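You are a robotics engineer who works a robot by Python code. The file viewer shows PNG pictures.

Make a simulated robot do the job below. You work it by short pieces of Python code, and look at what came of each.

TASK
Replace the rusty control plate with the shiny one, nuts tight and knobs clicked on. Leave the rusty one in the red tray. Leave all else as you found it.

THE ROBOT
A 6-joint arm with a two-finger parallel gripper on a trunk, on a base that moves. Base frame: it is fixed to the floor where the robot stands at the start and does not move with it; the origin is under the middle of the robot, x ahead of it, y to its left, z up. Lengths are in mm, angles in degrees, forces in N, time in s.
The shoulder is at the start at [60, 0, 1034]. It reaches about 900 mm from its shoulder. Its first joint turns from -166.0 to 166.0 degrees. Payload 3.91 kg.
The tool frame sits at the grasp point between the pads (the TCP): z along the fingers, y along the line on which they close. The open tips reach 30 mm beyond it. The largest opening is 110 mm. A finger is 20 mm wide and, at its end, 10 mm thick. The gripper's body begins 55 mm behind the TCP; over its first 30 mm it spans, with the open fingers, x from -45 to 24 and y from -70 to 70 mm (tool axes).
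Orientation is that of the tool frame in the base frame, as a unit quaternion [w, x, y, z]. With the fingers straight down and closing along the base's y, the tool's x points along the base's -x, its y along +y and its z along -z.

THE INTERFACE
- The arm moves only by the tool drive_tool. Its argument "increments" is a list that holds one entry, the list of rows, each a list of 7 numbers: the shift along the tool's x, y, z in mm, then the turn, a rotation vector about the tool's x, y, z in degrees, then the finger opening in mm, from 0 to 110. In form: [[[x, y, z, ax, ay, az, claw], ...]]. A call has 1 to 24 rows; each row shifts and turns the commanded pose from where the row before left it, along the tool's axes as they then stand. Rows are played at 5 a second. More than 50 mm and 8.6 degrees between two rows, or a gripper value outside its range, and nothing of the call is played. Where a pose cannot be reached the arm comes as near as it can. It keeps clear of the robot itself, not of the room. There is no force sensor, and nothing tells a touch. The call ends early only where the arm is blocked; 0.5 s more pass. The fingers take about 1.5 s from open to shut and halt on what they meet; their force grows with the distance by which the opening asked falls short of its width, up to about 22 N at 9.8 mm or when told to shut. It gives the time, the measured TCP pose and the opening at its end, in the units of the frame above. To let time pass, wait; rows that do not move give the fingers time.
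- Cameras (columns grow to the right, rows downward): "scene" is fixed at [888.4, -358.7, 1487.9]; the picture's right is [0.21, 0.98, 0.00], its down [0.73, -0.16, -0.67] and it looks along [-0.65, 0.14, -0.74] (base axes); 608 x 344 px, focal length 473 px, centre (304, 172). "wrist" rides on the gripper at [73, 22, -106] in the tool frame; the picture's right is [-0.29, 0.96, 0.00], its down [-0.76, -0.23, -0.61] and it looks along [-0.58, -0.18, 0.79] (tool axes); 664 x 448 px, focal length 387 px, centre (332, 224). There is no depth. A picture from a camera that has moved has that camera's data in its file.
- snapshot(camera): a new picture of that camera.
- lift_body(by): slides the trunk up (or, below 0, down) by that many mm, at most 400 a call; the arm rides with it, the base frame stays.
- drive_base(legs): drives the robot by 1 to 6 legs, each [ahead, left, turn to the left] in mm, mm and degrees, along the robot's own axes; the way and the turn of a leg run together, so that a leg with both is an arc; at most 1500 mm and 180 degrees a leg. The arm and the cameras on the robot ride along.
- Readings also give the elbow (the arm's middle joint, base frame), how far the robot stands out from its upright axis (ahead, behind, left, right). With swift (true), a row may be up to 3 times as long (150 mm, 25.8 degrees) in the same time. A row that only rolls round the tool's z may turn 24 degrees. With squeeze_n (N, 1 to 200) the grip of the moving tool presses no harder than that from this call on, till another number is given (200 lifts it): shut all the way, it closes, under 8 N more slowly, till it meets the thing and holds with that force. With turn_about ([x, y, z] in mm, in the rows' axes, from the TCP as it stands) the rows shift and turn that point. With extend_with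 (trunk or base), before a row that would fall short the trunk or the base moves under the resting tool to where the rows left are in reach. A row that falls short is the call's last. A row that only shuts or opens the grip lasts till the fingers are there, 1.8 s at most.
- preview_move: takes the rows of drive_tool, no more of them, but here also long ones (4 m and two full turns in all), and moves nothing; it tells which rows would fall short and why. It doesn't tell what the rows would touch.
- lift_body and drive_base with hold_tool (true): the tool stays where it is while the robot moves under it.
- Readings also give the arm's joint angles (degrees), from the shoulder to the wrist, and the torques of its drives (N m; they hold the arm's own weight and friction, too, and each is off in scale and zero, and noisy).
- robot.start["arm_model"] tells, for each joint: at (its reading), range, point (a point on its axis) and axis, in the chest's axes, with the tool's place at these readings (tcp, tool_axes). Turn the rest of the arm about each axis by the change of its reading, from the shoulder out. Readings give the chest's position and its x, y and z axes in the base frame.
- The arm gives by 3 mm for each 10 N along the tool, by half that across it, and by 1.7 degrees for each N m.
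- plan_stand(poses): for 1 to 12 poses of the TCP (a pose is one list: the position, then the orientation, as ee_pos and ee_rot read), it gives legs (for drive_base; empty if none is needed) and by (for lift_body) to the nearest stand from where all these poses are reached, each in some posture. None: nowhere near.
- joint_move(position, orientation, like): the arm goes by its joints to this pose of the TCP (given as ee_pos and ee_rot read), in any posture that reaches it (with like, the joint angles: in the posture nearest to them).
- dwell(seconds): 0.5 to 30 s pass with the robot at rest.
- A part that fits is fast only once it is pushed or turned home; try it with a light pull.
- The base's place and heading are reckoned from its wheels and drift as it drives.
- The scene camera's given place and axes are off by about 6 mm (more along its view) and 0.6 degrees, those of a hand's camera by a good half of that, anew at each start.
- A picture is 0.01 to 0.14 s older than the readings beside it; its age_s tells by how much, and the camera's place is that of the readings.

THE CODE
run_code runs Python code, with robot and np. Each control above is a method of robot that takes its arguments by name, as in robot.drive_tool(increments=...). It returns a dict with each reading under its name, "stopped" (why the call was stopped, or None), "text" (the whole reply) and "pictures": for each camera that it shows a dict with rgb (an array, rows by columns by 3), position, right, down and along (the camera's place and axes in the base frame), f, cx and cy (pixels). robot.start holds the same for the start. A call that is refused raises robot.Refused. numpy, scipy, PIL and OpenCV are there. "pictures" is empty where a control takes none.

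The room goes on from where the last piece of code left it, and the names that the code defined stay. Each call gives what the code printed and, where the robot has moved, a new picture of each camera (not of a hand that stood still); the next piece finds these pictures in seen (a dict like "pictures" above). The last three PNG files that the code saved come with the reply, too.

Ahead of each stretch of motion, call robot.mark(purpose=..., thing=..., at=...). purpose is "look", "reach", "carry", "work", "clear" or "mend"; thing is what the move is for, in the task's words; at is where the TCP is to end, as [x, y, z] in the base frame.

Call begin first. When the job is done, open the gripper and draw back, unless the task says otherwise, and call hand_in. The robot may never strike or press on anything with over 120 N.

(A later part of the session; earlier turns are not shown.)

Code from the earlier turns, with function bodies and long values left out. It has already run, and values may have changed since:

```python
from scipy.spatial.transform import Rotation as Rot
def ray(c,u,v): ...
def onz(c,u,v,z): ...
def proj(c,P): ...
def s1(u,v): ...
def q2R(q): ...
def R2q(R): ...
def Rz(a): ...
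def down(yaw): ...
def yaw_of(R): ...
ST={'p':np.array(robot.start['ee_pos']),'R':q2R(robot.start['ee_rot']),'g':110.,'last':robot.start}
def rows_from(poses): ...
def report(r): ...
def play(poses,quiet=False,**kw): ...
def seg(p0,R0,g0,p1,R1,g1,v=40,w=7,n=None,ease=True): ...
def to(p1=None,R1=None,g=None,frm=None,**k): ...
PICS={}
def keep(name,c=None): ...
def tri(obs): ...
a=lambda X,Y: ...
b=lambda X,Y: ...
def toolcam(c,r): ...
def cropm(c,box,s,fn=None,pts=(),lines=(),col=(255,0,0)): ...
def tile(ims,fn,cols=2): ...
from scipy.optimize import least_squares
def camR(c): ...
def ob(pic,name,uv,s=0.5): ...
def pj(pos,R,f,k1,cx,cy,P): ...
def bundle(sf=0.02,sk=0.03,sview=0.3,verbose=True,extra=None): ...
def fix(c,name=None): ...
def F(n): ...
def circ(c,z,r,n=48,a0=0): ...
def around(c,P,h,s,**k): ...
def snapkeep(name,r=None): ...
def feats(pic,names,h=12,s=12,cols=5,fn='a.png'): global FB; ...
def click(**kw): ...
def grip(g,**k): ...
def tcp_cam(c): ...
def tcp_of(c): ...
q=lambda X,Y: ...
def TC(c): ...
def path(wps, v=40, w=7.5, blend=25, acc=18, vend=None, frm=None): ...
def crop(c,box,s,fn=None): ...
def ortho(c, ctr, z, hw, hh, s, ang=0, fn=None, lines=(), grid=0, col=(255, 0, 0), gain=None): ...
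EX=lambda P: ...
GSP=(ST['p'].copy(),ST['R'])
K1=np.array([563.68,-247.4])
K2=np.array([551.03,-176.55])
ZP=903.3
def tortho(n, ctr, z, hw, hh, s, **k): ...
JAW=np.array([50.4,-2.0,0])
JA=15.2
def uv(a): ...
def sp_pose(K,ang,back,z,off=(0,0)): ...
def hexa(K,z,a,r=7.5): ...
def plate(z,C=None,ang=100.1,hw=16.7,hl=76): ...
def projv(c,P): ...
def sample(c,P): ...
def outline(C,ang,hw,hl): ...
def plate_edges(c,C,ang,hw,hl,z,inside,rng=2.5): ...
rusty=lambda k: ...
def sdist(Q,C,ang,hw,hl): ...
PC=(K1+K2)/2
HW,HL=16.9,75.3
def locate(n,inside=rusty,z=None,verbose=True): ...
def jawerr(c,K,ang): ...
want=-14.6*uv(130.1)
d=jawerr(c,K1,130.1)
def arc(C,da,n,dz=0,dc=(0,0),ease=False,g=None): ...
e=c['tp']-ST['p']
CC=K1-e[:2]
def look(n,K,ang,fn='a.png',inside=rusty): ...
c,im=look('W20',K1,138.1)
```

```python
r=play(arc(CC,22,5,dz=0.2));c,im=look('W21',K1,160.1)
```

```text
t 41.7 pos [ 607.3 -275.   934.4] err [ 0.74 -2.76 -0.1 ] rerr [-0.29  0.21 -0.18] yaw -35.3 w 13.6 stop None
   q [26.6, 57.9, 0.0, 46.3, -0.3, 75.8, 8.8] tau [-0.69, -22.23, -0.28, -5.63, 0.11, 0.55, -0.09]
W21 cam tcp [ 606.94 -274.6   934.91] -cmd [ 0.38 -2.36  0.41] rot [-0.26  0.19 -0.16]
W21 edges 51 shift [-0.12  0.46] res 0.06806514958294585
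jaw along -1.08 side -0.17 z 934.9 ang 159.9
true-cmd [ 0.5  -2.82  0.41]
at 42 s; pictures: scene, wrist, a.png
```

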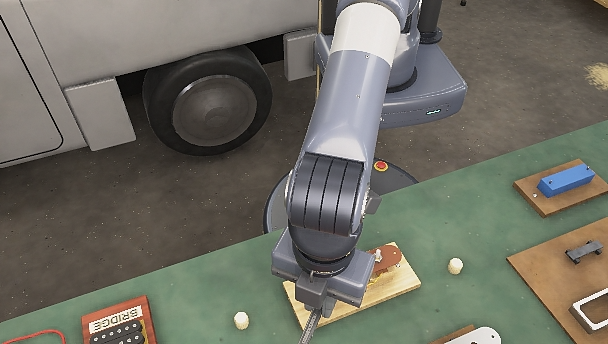

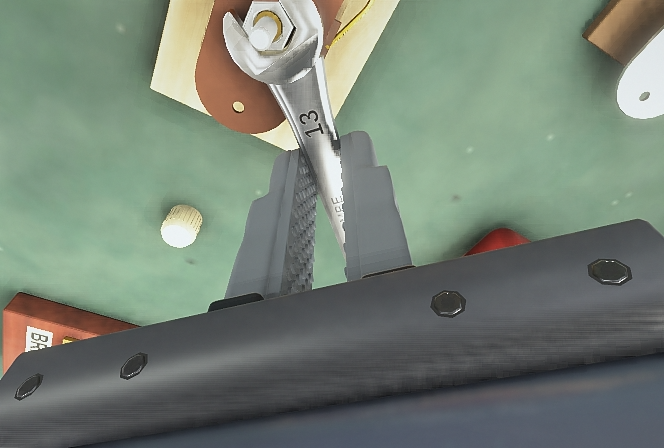

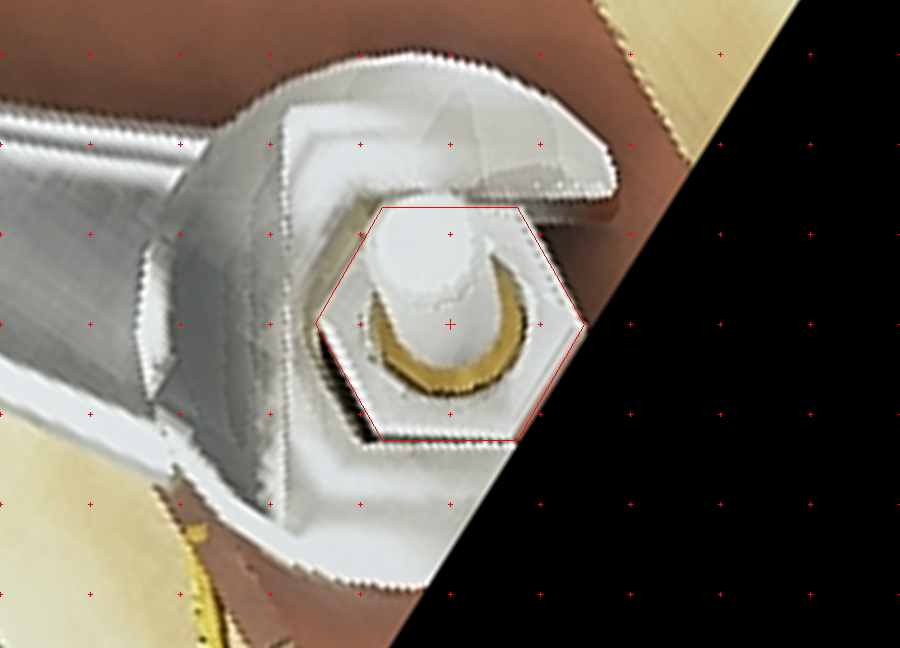

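```python
r=play(arc(CC,30,5,dz=0.2));c,im=look('W22',K1,190.1,fn='a.png')
e=c['tp']-ST['p']
P2,R2=sp_pose(K2,190.1,17,935.0,off=-e[:2]*[1,0.7])
robot.mark(purpose='carry',thing='spanner to the second nut',at=list(P2))
pA=ST['p']-np.r_[27*uv(190.1),-1.5];pB=P2-np.r_[9*uv(190.1),-1.5]
r=play(path([(pA,None,None),(pB,R2,None),(P2,R2,None)],blend=8,v=25,acc=6,vend=4))
snapkeep('W23');c=locate('W23');d=jawerr(c,K2,190.1)
ortho(c,K2,909.7,35,22,20,190.1,fn='b.png',grid=5,lines=[hexa(K2,0,10)])
```

```text
t 43.2 pos [ 614.9 -249.5  936.5] err [ 0.3  -2.73  1.8 ] rerr [-0.01 -0.23  0.17] yaw -4.9 w 13.6 stop None
   q [24.2, 57.0, 0.0, 48.0, 0.0, 74.6, -19.2] tau [-2.0, -21.7, -0.41, -5.3, 0.21, 0.77, 0.07]
W22 cam tcp [ 614.77 -249.23  935.89] -cmd [ 0.18 -2.46  1.19] rot [-0.08 -0.2   0.09]
W22 edges 59 shift [ 0.13 -0.41] res 0.10110932308409915
jaw along -0.75 side -0.87 z 935.9 ang 190.2
true-cmd [ 0.04 -2.05  1.19]
t 45.5 pos [ 620.  -178.6  934.7] err [ 1.9  -3.98 -0.3 ] rerr [-0.01 -0.11 -0.17] yaw -5.3 w 13.6 stop None
   q [17.6, 53.6, 0.0, 54.5, 0.0, 71.9, -12.4] tau [-0.6, -20.91, -0.37, -6.95, -0.01, 0.08, -0.06]
W23 cam tcp [ 619.49 -177.88  934.75] -cmd [ 1.39 -3.26 -0.25] rot [-0.01 -0.05 -0.1 ]
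W23 edges 77 shift [ 0.47 -0.24] res 0.07629223595879964
jaw along -17.60 side 1.63 z 934.7 ang 190.0
at 46 s; pictures: scene, wrist, a.png, b.png
```

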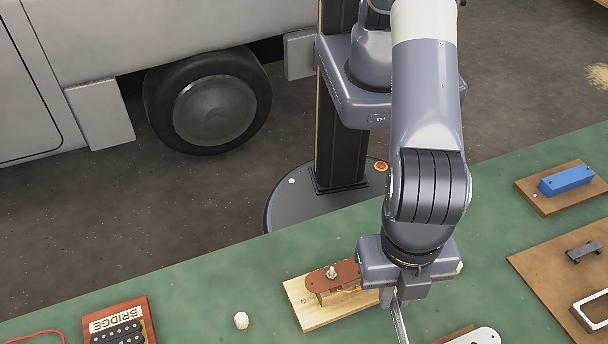

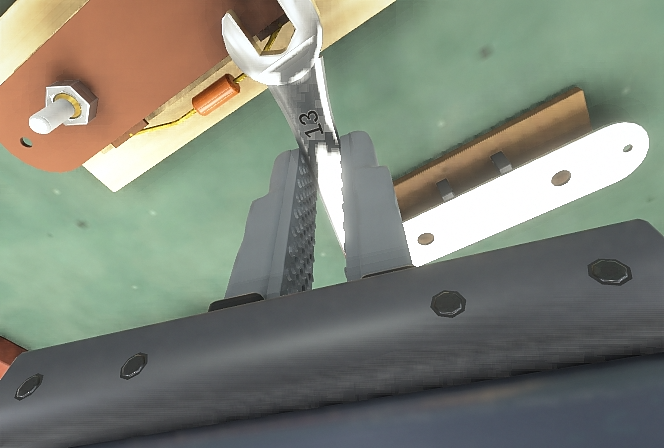

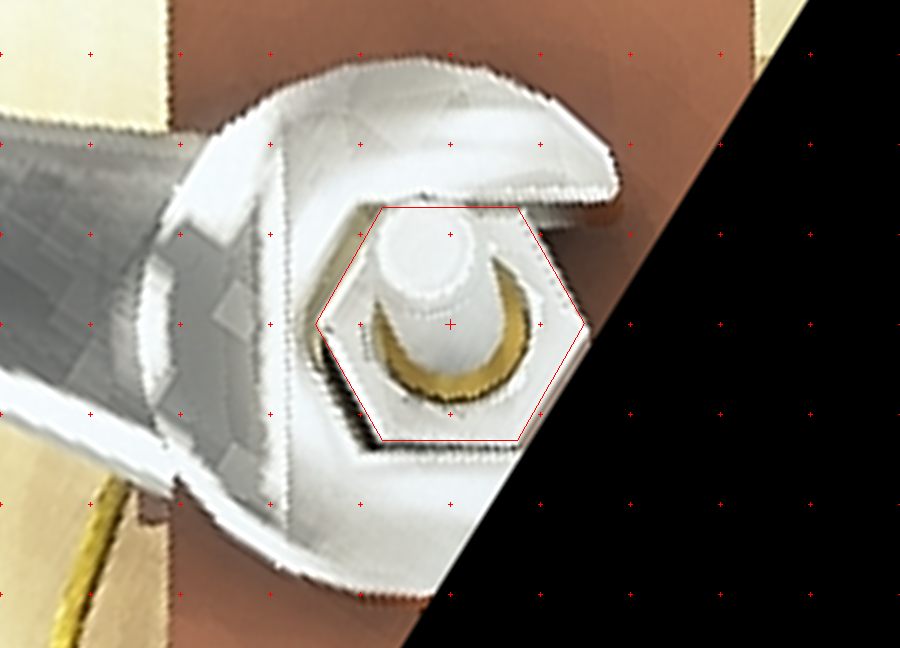

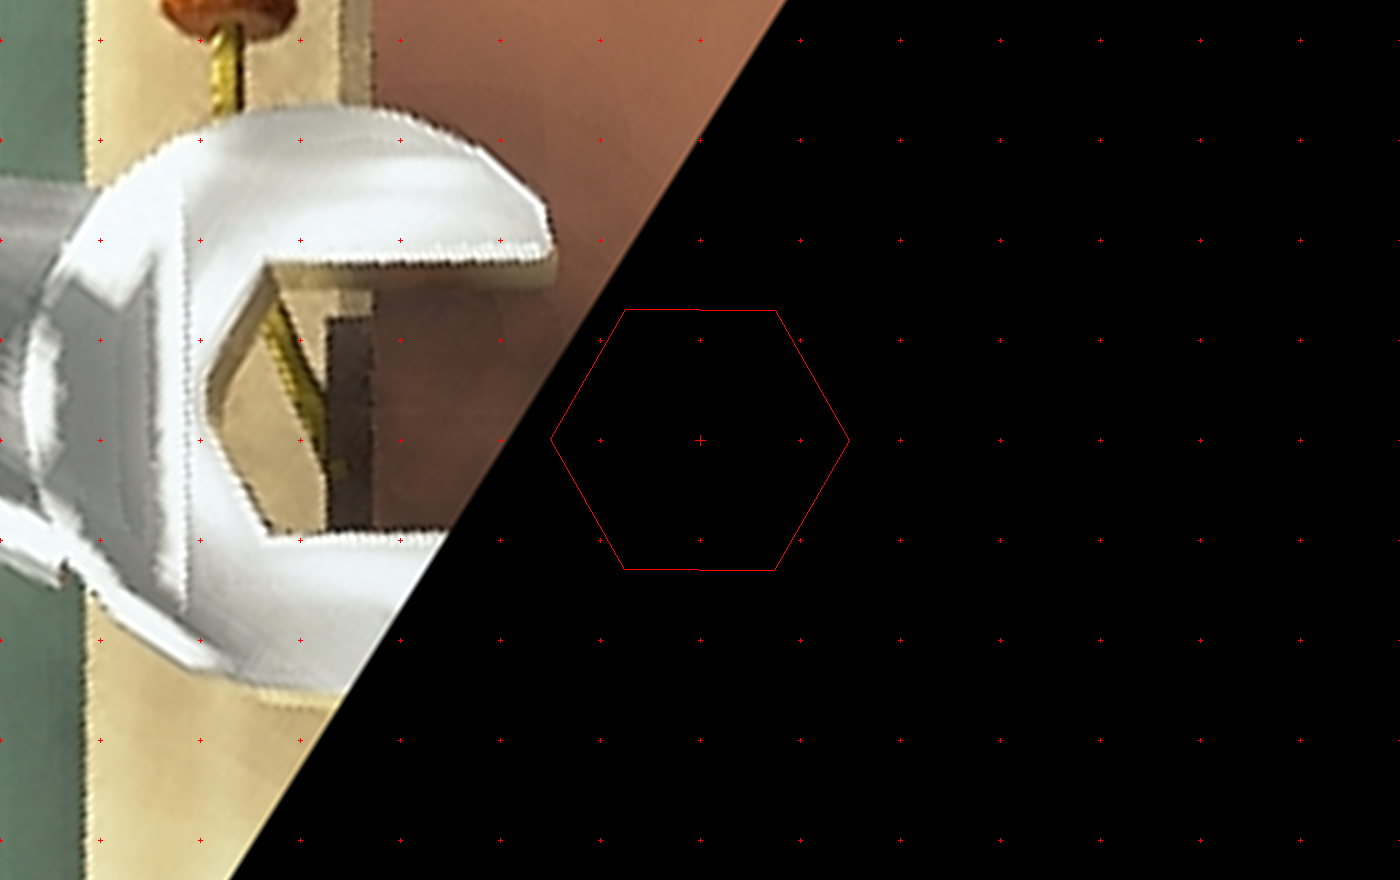

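```python
robot.mark(purpose='work',thing='second nut',at=list(sp_pose(K2,190.1,0,935)[0]))
r=play(to(ST['p']+np.r_[3.0*uv(190.1)-2.0*uv(280.1),0.3],n=3))
snapkeep('W24');c=locate('W24');d=jawerr(c,K2,190.1)
ortho(c,K2,909.7,35,22,20,190.1,fn='b.png',grid=5,lines=[hexa(K2,0,10)])
```

```text
t 46.5 pos [ 615.8 -175.5  935.7] err [ 1.   -2.32  0.4 ] rerr [-0.11  0.01  0.06] yaw -5.0 w 13.6 stop None
   q [17.5, 52.9, 0.0, 55.7, 0.0, 71.3, -12.4] tau [-0.56, -21.39, -0.21, -6.19, 0.13, 0.28, 0.02]
W24 cam tcp [ 615.87 -175.39  935.86] -cmd [ 1.08 -2.21  0.56] rot [-0.14 -0.06  0.03]
W24 edges 87 shift [ 0.2  -1.08] res 0.19130353940544254
jaw along -14.86 side -2.12 z 935.9 ang 190.1
at 46 s; pictures: scene, wrist, b.png
```

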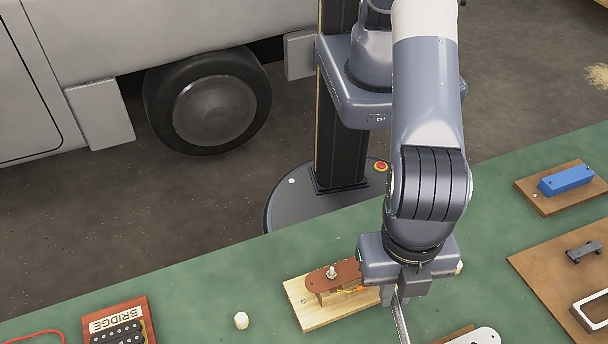

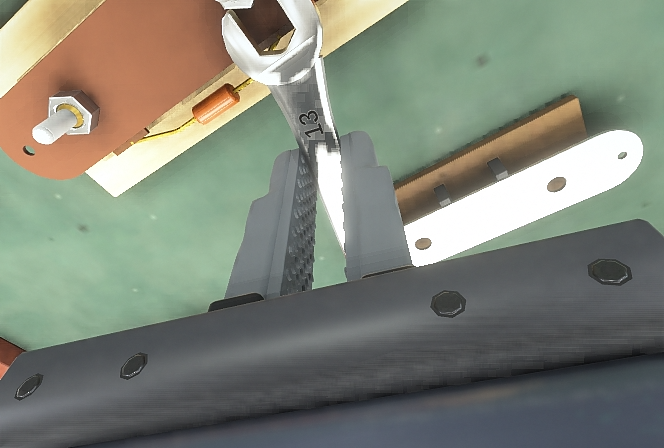

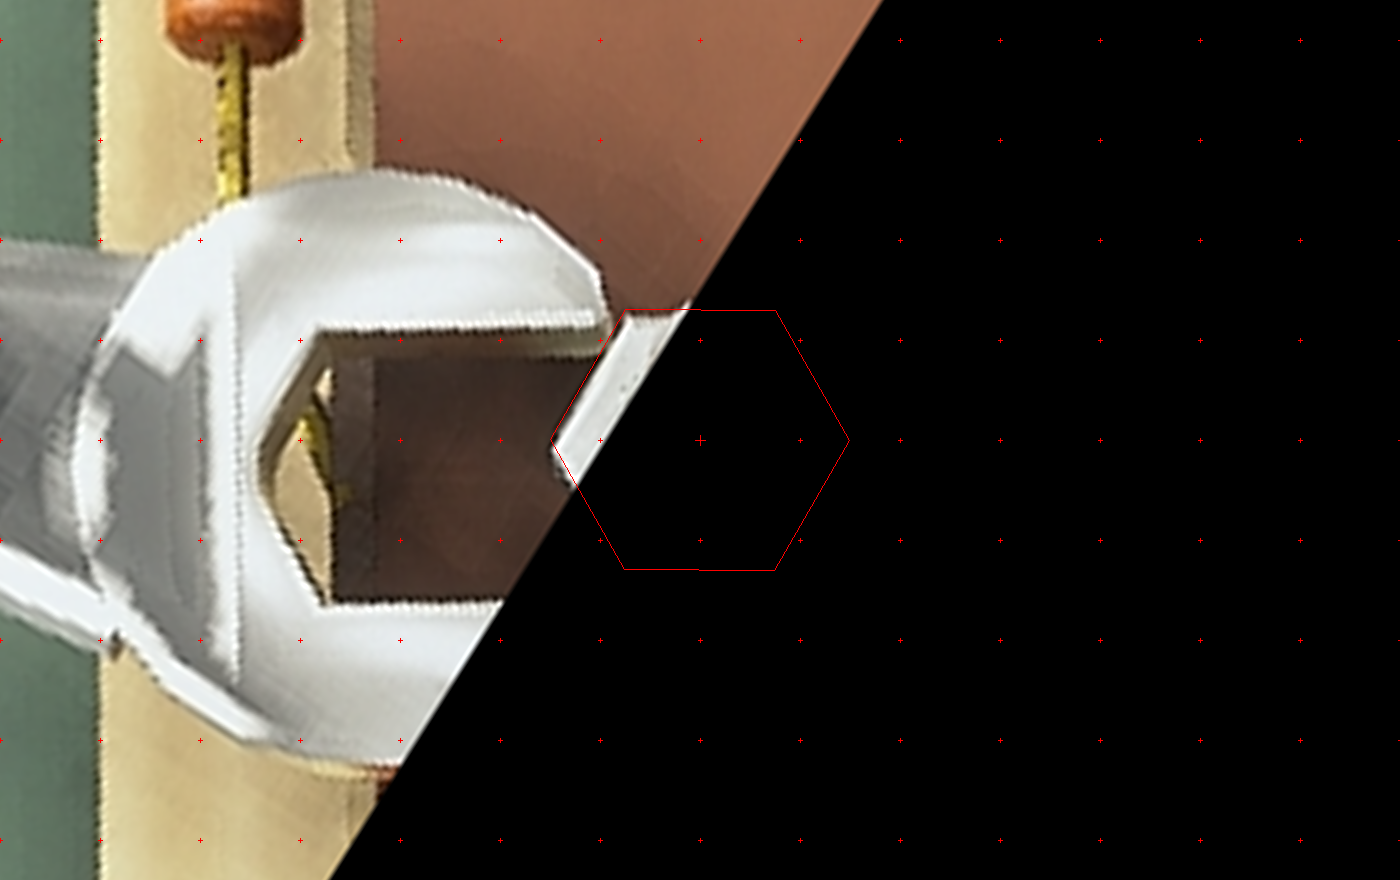

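```python
pm=ST['p']+np.r_[0.7*uv(280.1),0]
r=play([(pm,ST['R'],0)]+to(pm+np.r_[13.8*uv(190.1),0],n=6,frm=(pm,ST['R'],0)))
c,im=look('W25',K2,190.1)
```

```text
t 48.1 pos [ 602.8 -178.4  935. ] err [ 1.47 -2.11 -0.3 ] rerr [-0.12 -0.11  0.06] yaw -5.0 w 13.6 stop None
   q [18.2, 51.0, 0.0, 59.1, 0.0, 69.7, -13.1] tau [-0.93, -20.1, -0.48, -5.82, -0.05, 0.67, -0.04]
W25 cam tcp [ 602.5  -178.61  935.51] -cmd [ 1.17 -2.32  0.21] rot [-0.07 -0.14  0.  ]
W25 edges 133 shift [ 0.25 -0.31] res 0.11248850692829393
jaw along -0.96 side -0.57 z 935.5 ang 190.1
true-cmd [ 0.92 -2.01  0.21]
at 48 s; pictures: scene, wrist, a.png
```

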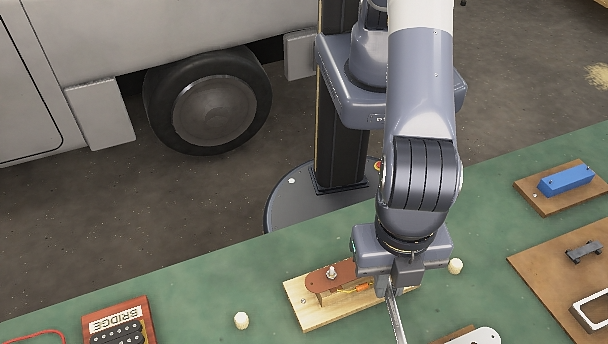

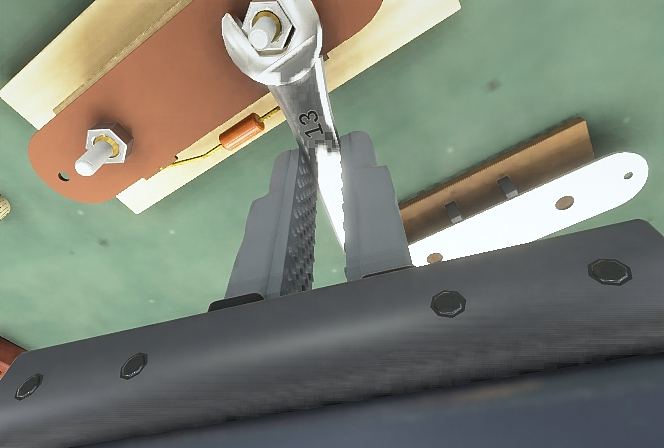

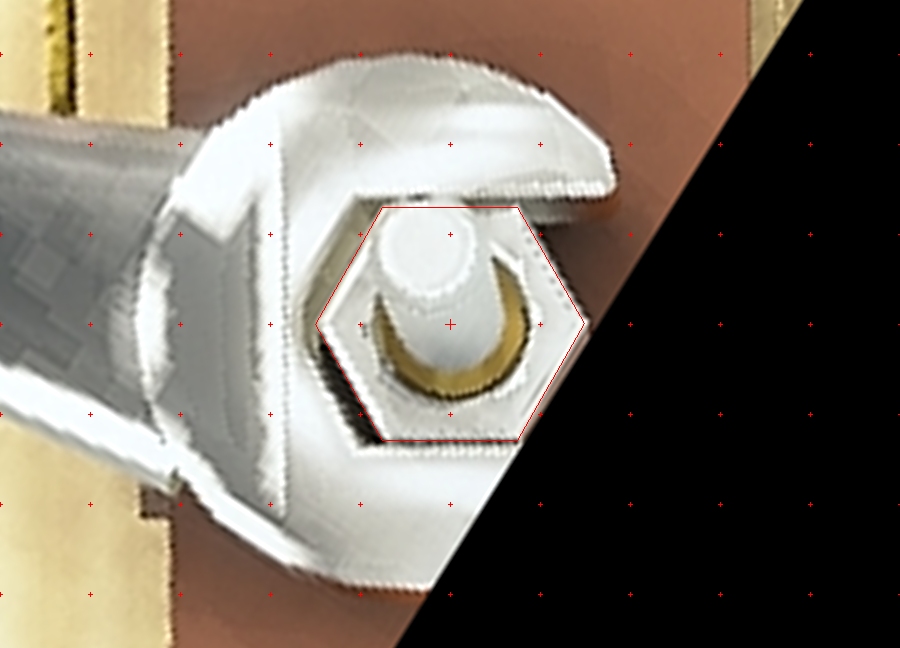

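```python
e=c['tp']-ST['p'];CC=K2-e[:2]
r=play(arc(CC,5,2));c,im1=look('W26',K2,195.1,fn=None)
r=play(arc(CC,55,9,dz=0.4));c,im2=look('W27',K2,250.1,fn=None)
tile([im1,im2],'a.png')
```

```text
t 49.0 pos [ 602.2 -174.8  935.2] err [ 0.91 -2.98 -0.1 ] rerr [-0.23 -0.23 -0.13] yaw -0.2 w 13.6 stop None
   q [17.7, 50.6, 0.0, 59.9, -0.2, 69.1, -17.5] tau [-1.47, -19.89, -0.42, -5.08, 0.3, 0.87, 0.01]
W26 cam tcp [ 601.66 -174.91  936.38] -cmd [ 0.37 -3.09  1.08] rot [-0.23 -0.22 -0.09]
W26 edges 134 shift [-0.28 -1.58] res 0.14999800694958942
jaw along -0.84 side -1.21 z 936.4 ang 195.0
true-cmd [ 0.65 -1.51  1.08]
t 51.3 pos [ 577.4 -132.8  935. ] err [ 0.16 -1.75 -0.7 ] rerr [-0.2  -0.36  0.13] yaw 55.0 w 13.6 stop None
   q [14.5, 45.7, 0.0, 69.0, 0.1, 64.9, -69.5] tau [-0.43, -18.52, -0.45, -5.83, -0.15, 0.85, 0.15]
W27 cam tcp [ 577.55 -131.84  935.62] -cmd [ 0.31 -0.79 -0.08] rot [-0.15 -0.34  0.15]
W27 edges 48 shift [-0.36  0.69] res 0.13242614276009412
jaw along -1.35 side -0.87 z 935.6 ang 250.2
true-cmd [ 0.67 -1.47 -0.08]
at 51 s; pictures: scene, wrist, a.png
```

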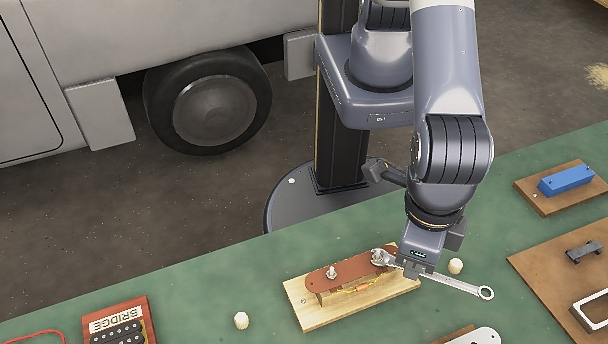

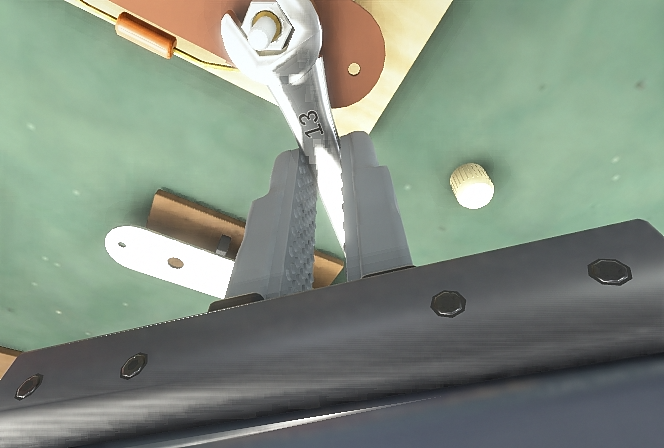

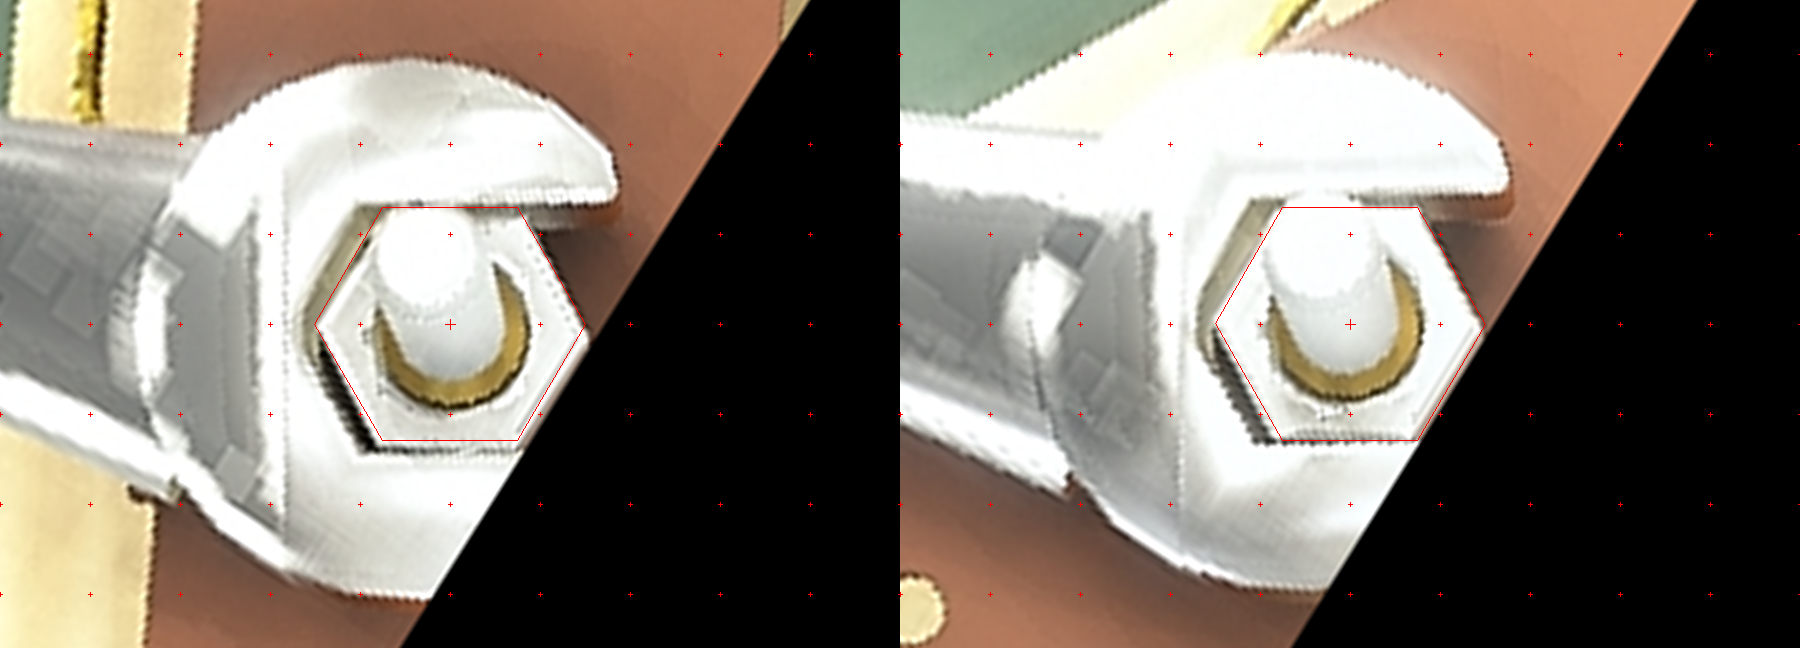

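```python
robot.mark(purpose='carry',thing='spanner back to its place',at=list(GSP[0]))
pA=ST['p']-np.r_[16*uv(250.1),-1]
ps=path([(pA,None,None),([pA[0],pA[1],968],None,None),([GSP[0][0],GSP[0][1],955],GSP[1],None)],blend=[6,14],v=45,w=8.5,acc=22)
ps2=path([(pA,None,None),([pA[0],pA[1],968],down(45),None),([GSP[0][0],GSP[0][1],955],down(-70),None),(GSP[0],GSP[1],None)],blend=[6,14,30],v=45,w=8.5,acc=22,vend=6)
print(len(ps),len(ps2))
for q_ in ps2: print(q_[0],round(yaw_of(q_[1]),1))
```

```text
19 22
[ 581.05 -120.51  936.47] 54.9
[ 582.67 -116.01  954.59] 49.2
[ 576.97 -114.87  965.74] 41.1
[ 567.2  -112.94  966.64] 33.0
[ 556.72 -110.86  965.73] 24.9
[ 546.23 -108.78  964.81] 16.8
[ 535.75 -106.7   963.89] 8.6
[ 525.27 -104.62  962.97] 0.5
[ 514.78 -102.55  962.06] -7.6
[ 504.3  -100.47  961.14] -15.7
[493.82 -98.39 960.22] -23.8
[483.33 -96.31 959.3 ] -31.9
[472.85 -94.23 958.38] -40.1
[462.37 -92.16 957.45] -48.2
[452.44 -90.19 955.25] -56.0
[444.18 -88.55 950.66] -62.9
[437.78 -87.28 942.6 ] -68.7
[434.21 -86.57 925.87] -73.3
[434.2  -86.57 906.1 ] -75.5
[434.2  -86.57 891.8 ] -77.1
[434.2  -86.57 882.98] -78.1
[434.2  -86.57 879.6 ] -78.5
at 51 s; pictures: none, as the robot has not moved
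```

```python
pA=ST['p']-np.r_[21*uv(250.1),-1]
ps2=path([(pA,None,None),([pA[0],pA[1],970],down(53),None),([GSP[0][0],GSP[0][1],955],down(-66),None),(GSP[0]+[0,0,0.3],GSP[1],None)],blend=[7,10,30],v=45,w=8.5,acc=16,vend=6)
print(len(ps2),[ (np.round(q_[0]).tolist(),round(yaw_of(q_[1]))) for q_ in ps2[:5]])
assert len(ps2)<=24
r=play(ps2);snapkeep('W28')
```

```text
22 [([580.0, -123.0, 936.0], 55), ([584.0, -111.0, 951.0], 54), ([578.0, -110.0, 969.0], 48), ([568.0, -109.0, 968.0], 40), ([557.0, -107.0, 967.0], 31)]
t 56.0 pos [434.3 -89.4 882.1] err [ 0.1  -2.83  2.2 ] rerr [-0.13 -0.34  0.11] yaw -78.4 w 13.6 stop None
   q [13.2, 33.6, 0.0, 103.5, -0.1, 42.5, 65.3] tau [-1.22, -12.32, -0.46, -3.5, 0.23, 0.23, -0.07]
W28 cam tcp [433.76 -89.38 881.52] -cmd [-0.44 -2.81  1.62] rot [-0.13 -0.36  0.09]
at 56 s; pictures: scene, wrist
```

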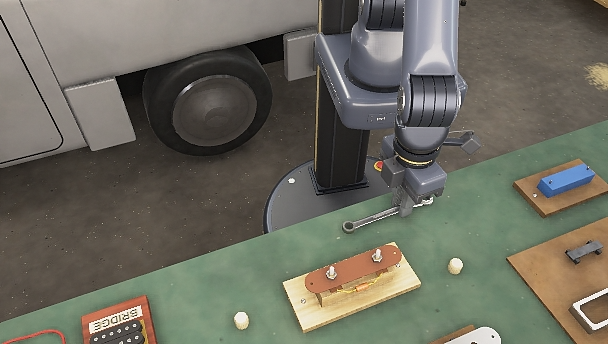

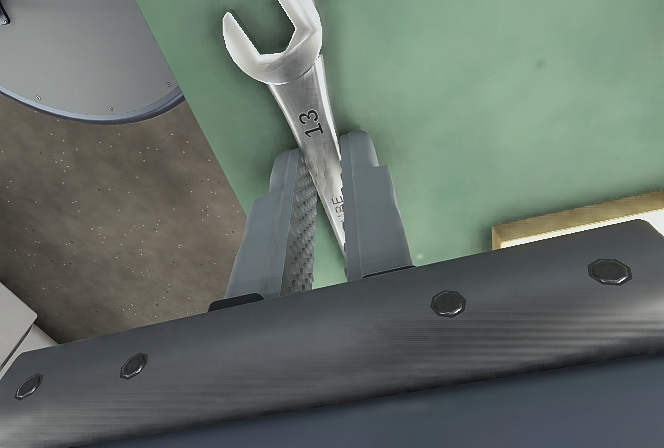

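```python
robot.mark(purpose='clear',thing='spanner',at=[434,-88,930])
r=play([(ST['p'],ST['R'],28)],quiet=True);snapkeep('W29')
E0=np.array([0.3,-2.0,0.8])
robot.mark(purpose='reach',thing='second nut',at=[*K2,934.5])
ps=path([([434.2,-86.6,972],down(-90),28),([*(K2-E0[:2]),975],down(-168),26),([*(K2-E0[:2]),955],down(-172),26)],blend=[45,10],v=45,w=8.5,acc=20,vend=8)
print(len(ps));r=play(ps);snapkeep('W30')
c=locate('W30');print(c['tp'],c['tp']-ST['p'])
ortho(c,K2,910,16,16,25,8,fn='a.png',grid=5,lines=[hexa(K2,0,8)])
```

```text
W29 cam tcp [434.24 -88.52 879.81] -cmd [ 0.04 -1.95 -0.09] rot [-0.04  0.21  0.07]
16
t 60.3 pos [ 551.1 -177.2  954.6] err [ 0.37 -2.65 -0.4 ] rerr [-0.11 -0.12 -0.09] yaw -172.1 w 25.7 stop None
   q [19.8, 42.4, 0.0, 71.1, -0.1, 66.2, 152.3] tau [-0.45, -18.18, -0.25, -6.3, -0.05, -0.17, -0.11]
W30 cam tcp [ 550.34 -176.65  954.34] -cmd [-0.39 -2.1  -0.66] rot [-0.15 -0.17 -0.06]
W30 edges 175 shift [ 0.48 -0.1 ] res 0.21704621451409167
[ 549.86 -176.56  954.34] [-0.87 -2.01 -0.66]
at 60 s; pictures: scene, wrist, a.png
```

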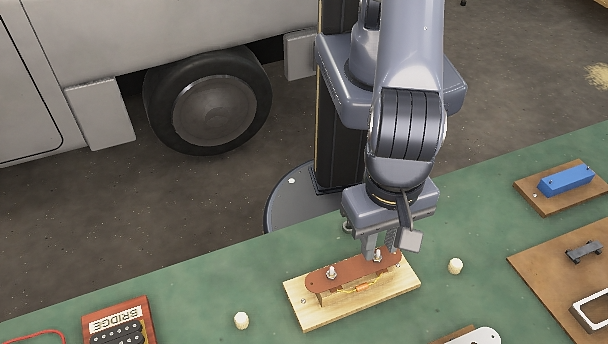

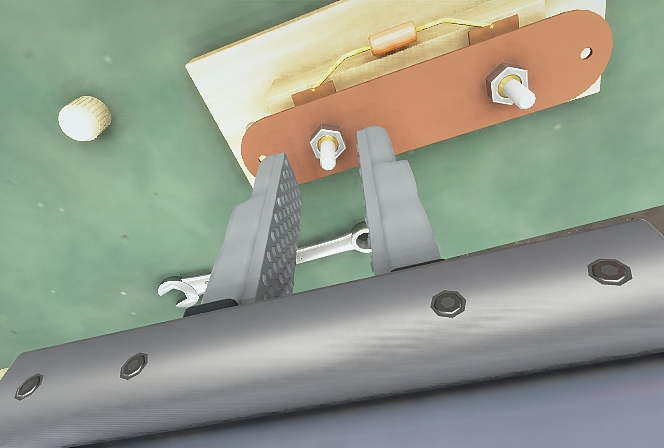

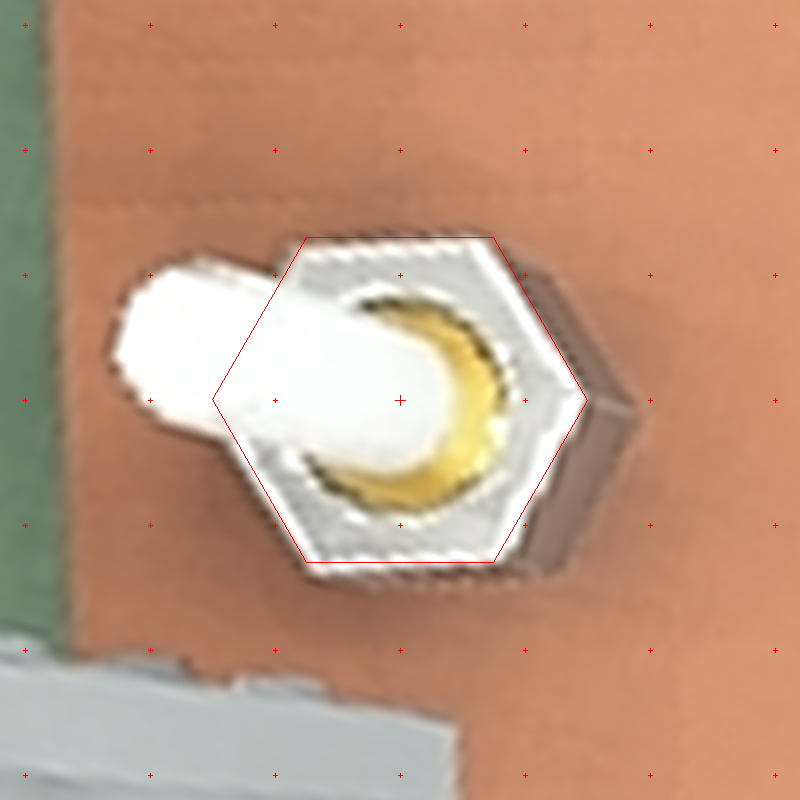

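```python
def shiftcam(c,x):
    d=dict(c);R=Rot.from_rotvec(x[3:6],degrees=True)
    d['tp']=c['tp']+x[:3];d['tR']=R*c['tR'];d['position']=d['tp']+R.apply(c['position']-c['tp'])
    for k in('right','down','along'): d[k]=R.apply(c[k])
    return d
def onzv(c,U,z):
    D=c['along']+np.outer((U[:,0]-c['cx'])/c['f'],c['right'])+np.outer((U[:,1]-c['cy'])/c['f'],c['down'])
    return c['position']+D*((z-c['position'][2])/D[:,2])[:,None]
def locate(n,inside=rusty,z=None,verbose=True):
    z=z or ZP;c=F(n);E=plate_edges(c,PC,100.1,HW,HL,z,inside);U=projv(c,np.c_[E[:,:2],np.full(len(E),z)])
    # edges that face the camera also show the plate's thickness: allow for it
    face=np.einsum('ij,ij->i',c['position'][:2]-E[:,:2],E[:,2:4])/(c['position'][2]-z)
    f=lambda x:np.r_[sdist(onzv(shiftcam(c,x),U,z)[:,:2],PC,100.1,HW,HL),0.3*x[:3]/[1,1,0.7],0.3*x[3:6]/0.1]
    s=least_squares(f,np.zeros(6),loss='soft_l1',f_scale=0.2);d=shiftcam(c,s.x)
    if verbose: print(n,'edges',len(E),'shift',s.x,'res %.2f'%np.median(np.abs(s.fun)),'tcp',d['tp'],'-cmd',d['tp']-PICS[n]['cmd'][0] if 'cmd' in PICS[n] else '')
    return d
for n in ('W3','W5','W8','W23','W24','W25','W26','W30'): c=locate(n)
tile([ortho(c,K2,910,16,16,25,10,grid=5,lines=[hexa(K2,0,10)]),ortho(c,K1,910,16,16,25,10,grid=5,lines=[hexa(K1,0,10)])],'a.png')
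```

```text
W3 edges 96 shift [-0.03 -0.13  0.18 -0.01  0.    0.08] res 0.12 tcp [ 564.43 -247.37  940.14] -cmd [ 0.63 -1.27  0.64]
W5 edges 94 shift [ 0.11 -0.03 -0.44 -0.01  0.01 -0.  ] res 0.17 tcp [ 563.73 -246.84  975.06] -cmd [-0.07 -0.74  0.56]
W8 edges 107 shift [-0.09  0.1  -0.17  0.    0.   -0.12] res 0.08 tcp [ 551.2  -175.5   985.78] -cmd [-0.1  -0.    0.78]
W23 edges 77 shift [-0.45 -0.15 -0.42  0.   -0.    0.04] res 0.06 tcp [ 619.04 -178.03  934.32] -cmd [ 0.94 -3.41 -0.68]
W24 edges 87 shift [ 0.14 -0.5  -1.47  0.   -0.01 -0.04] res 0.08 tcp [ 616.01 -175.9   934.4 ] -cmd [ 1.21 -2.71 -0.9 ]
W25 edges 133 shift [ 0.07 -0.44 -0.62 -0.01 -0.   -0.17] res 0.08 tcp [ 602.58 -179.05  934.89] -cmd [ 1.24 -2.76 -0.41]
W26 edges 134 shift [ 0.82  0.5  -1.03 -0.04  0.   -0.22] res 0.09 tcp [ 602.48 -174.41  935.35] -cmd [ 1.19 -2.59  0.05]
W30 edges 175 shift [-1.57  0.55  0.73  0.03 -1.43  0.04] res 0.13 tcp [ 548.77 -176.1   955.07] -cmd [-1.96 -1.55  0.07]
at 60 s; pictures: a.png
```

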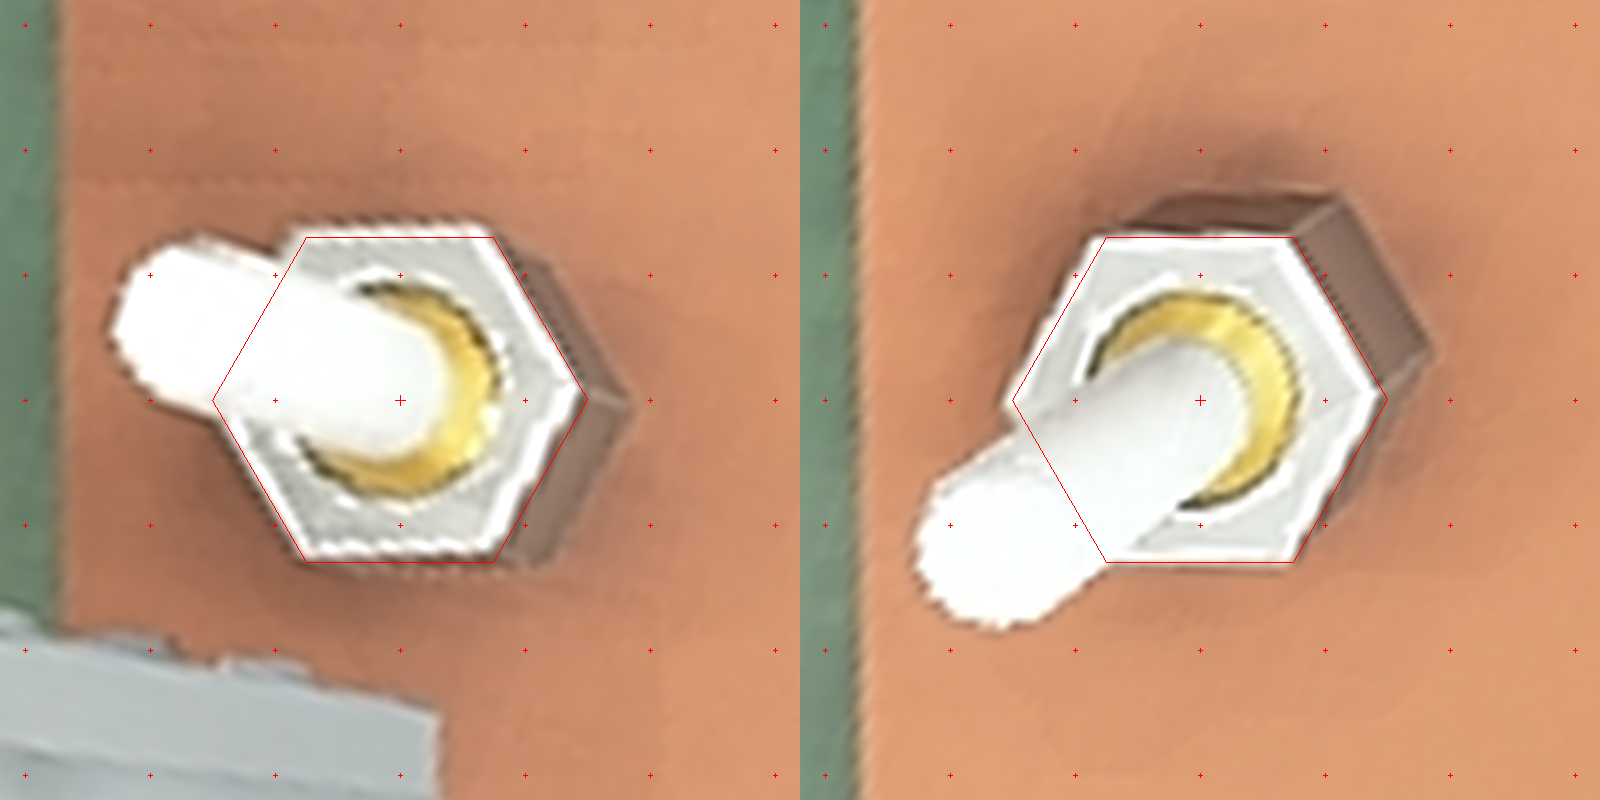

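```python
def locate(n,inside=rusty,z=None,verbose=True):
    z=z or ZP;c=F(n);E=plate_edges(c,PC,100.1,HW,HL,z,inside);U=projv(c,np.c_[E[:,:2],np.full(len(E),z)])
    def f(x):
        e=sdist(onzv(shiftcam(c,x),U,z)[:,:2],PC,100.1,HW,HL)/0.2
        e=np.sign(e)*np.sqrt(2*(np.sqrt(1+e*e)-1))*np.sqrt(min(1,40/len(e)))
        return np.r_[e,x[:3]/0.8,x[3:6]/0.08]
    s=least_squares(f,np.zeros(6));d=shiftcam(c,s.x)
    if verbose: print(n,'edges',len(E),'shift',s.x,'res %.2f'%np.median(np.abs(s.fun)),'tcp',d['tp'],'-cmd',d['tp']-PICS[n]['cmd'][0] if 'cmd' in PICS[n] else '')
    return d
c=locate('W30')
r=play(to([ST['p'][0]+0.9,ST['p'][1],934.6],down(-170),22,v=12));snapkeep('W31');c=locate('W31')
im1=ortho(c,K2,910,20,20,20,10,grid=5,lines=[hexa(K2,0,10)])
robot.mark(purpose='work',thing='second nut',at=[*K2,936])
r=grip(0);snapkeep('W32');c=locate('W32')
im2=ortho(c,K2,910,20,20,20,10,grid=5,lines=[hexa(K2,0,10)])
tile([im1,im2],'a.png')
```

```text
W30 edges 175 shift [-0.31  0.43  0.7   0.01 -0.06 -0.  ] res 0.43 tcp [ 550.04 -176.22  955.04] -cmd [-0.69 -1.67  0.04]
t 61.2 pos [ 552.1 -174.9  933.3] err [ 0.47 -0.35 -1.3 ] rerr [-0.13  0.22 -0.36] yaw -170.4 w 22.7 stop None
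   q [19.7, 44.3, 0.0, 71.8, -0.2, 63.8, 150.7] tau [-0.57, -18.42, -0.57, -5.95, -0.07, -0.14, 0.02]
W31 cam tcp [ 550.94 -175.4   933.2 ] -cmd [-0.69 -0.85 -1.4 ] rot [-0.19  0.16 -0.36]
W31 edges 163 shift [ 0.27 -0.5   0.98  0.03 -0.08  0.06] res 0.45 tcp [ 551.22 -175.9   934.18] -cmd [-0.41 -1.35 -0.42]
t 61.8 pos [ 552.  -176.9  935.2] err [ 0.37 -2.35  0.6 ] rerr [-0.13  0.22 -0.36] yaw -170.4 w 12.4 stop None
   q [19.7, 44.4, 0.0, 71.6, -0.1, 64.0, 150.6] tau [-0.35, -18.81, -0.5, -5.65, -0.07, 0.0, -0.04]
W32 cam tcp [ 551.69 -175.9   935.31] -cmd [ 0.06 -1.35  0.71] rot [-0.1   0.16 -0.28]
W32 edges 161 shift [ 0.1  -0.29 -0.65  0.04 -0.07  0.04] res 0.38 tcp [ 551.79 -176.19  934.66] -cmd [ 0.16 -1.64  0.06]
at 62 s; pictures: scene, wrist, a.png
```

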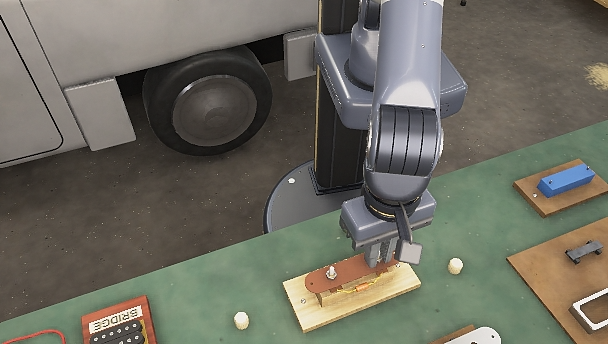

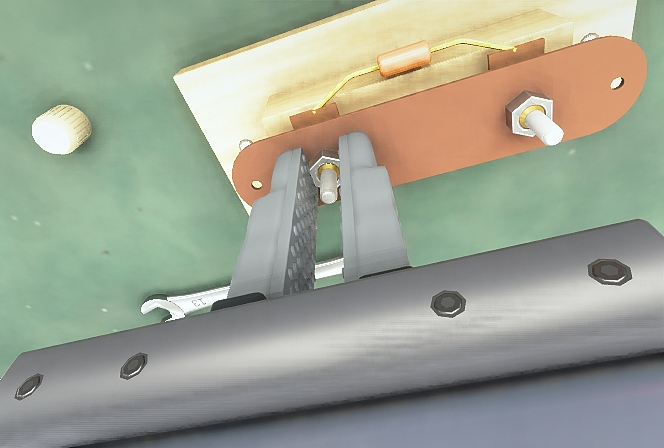

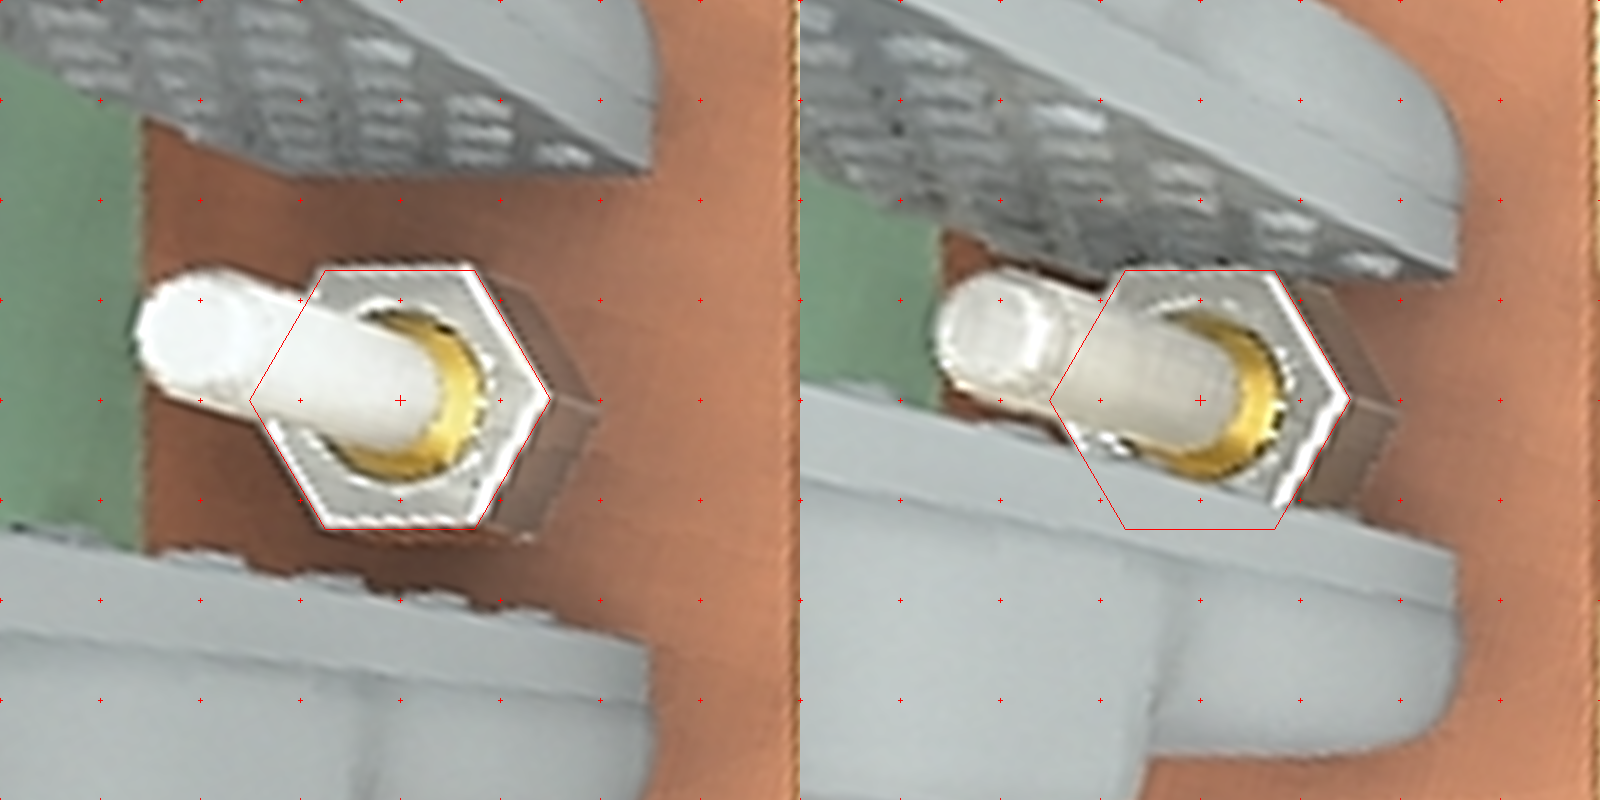

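```python
def roll(da,dz=0,g=None,mx=22,dxy=(0,0)):
    n=int(np.ceil(abs(da)/mx))+1
    wts=np.ones(n);wts[0]=wts[-1]=0.5;s=np.cumsum(wts)/wts.sum()
    p0,R0=ST['p'],ST['R']
    return [(p0+np.array([dxy[0],dxy[1],dz])*t,Rz(da*t)*R0,ST['g'] if g is None else g) for t in s]
try:
    r=play(roll(300,dz=2.0,dxy=(-0.3,0)))
    snapkeep('W33');c=locate('W33')
    tile([crop(PICS[n],(290,120,370,220),9) for n in('W32','W33')],'a.png')
except robot.Refused as ex: print('refused',ex)
```

```text
t 65.2 pos [ 551.9 -176.3  935.4] err [ 0.57 -1.75 -1.2 ] rerr [-0.01  0.26 -0.05] yaw 129.9 w 12.3 stop None
   q [19.8, 44.4, 0.0, 71.5, -0.1, 64.3, -149.8] tau [-1.57, -18.23, -0.45, -6.23, 0.6, 0.19, -0.03]
W33 cam tcp [ 551.06 -176.21  934.81] -cmd [-0.27 -1.66 -1.79] rot [-0.04  0.22  0.05]
W33 edges 56 shift [ 0.26  0.01 -0.52  0.   -0.    0.01] res 0.24 tcp [ 551.32 -176.2   934.29] -cmd [-0.01 -1.65 -2.31]
at 65 s; pictures: scene, wrist, a.png
```

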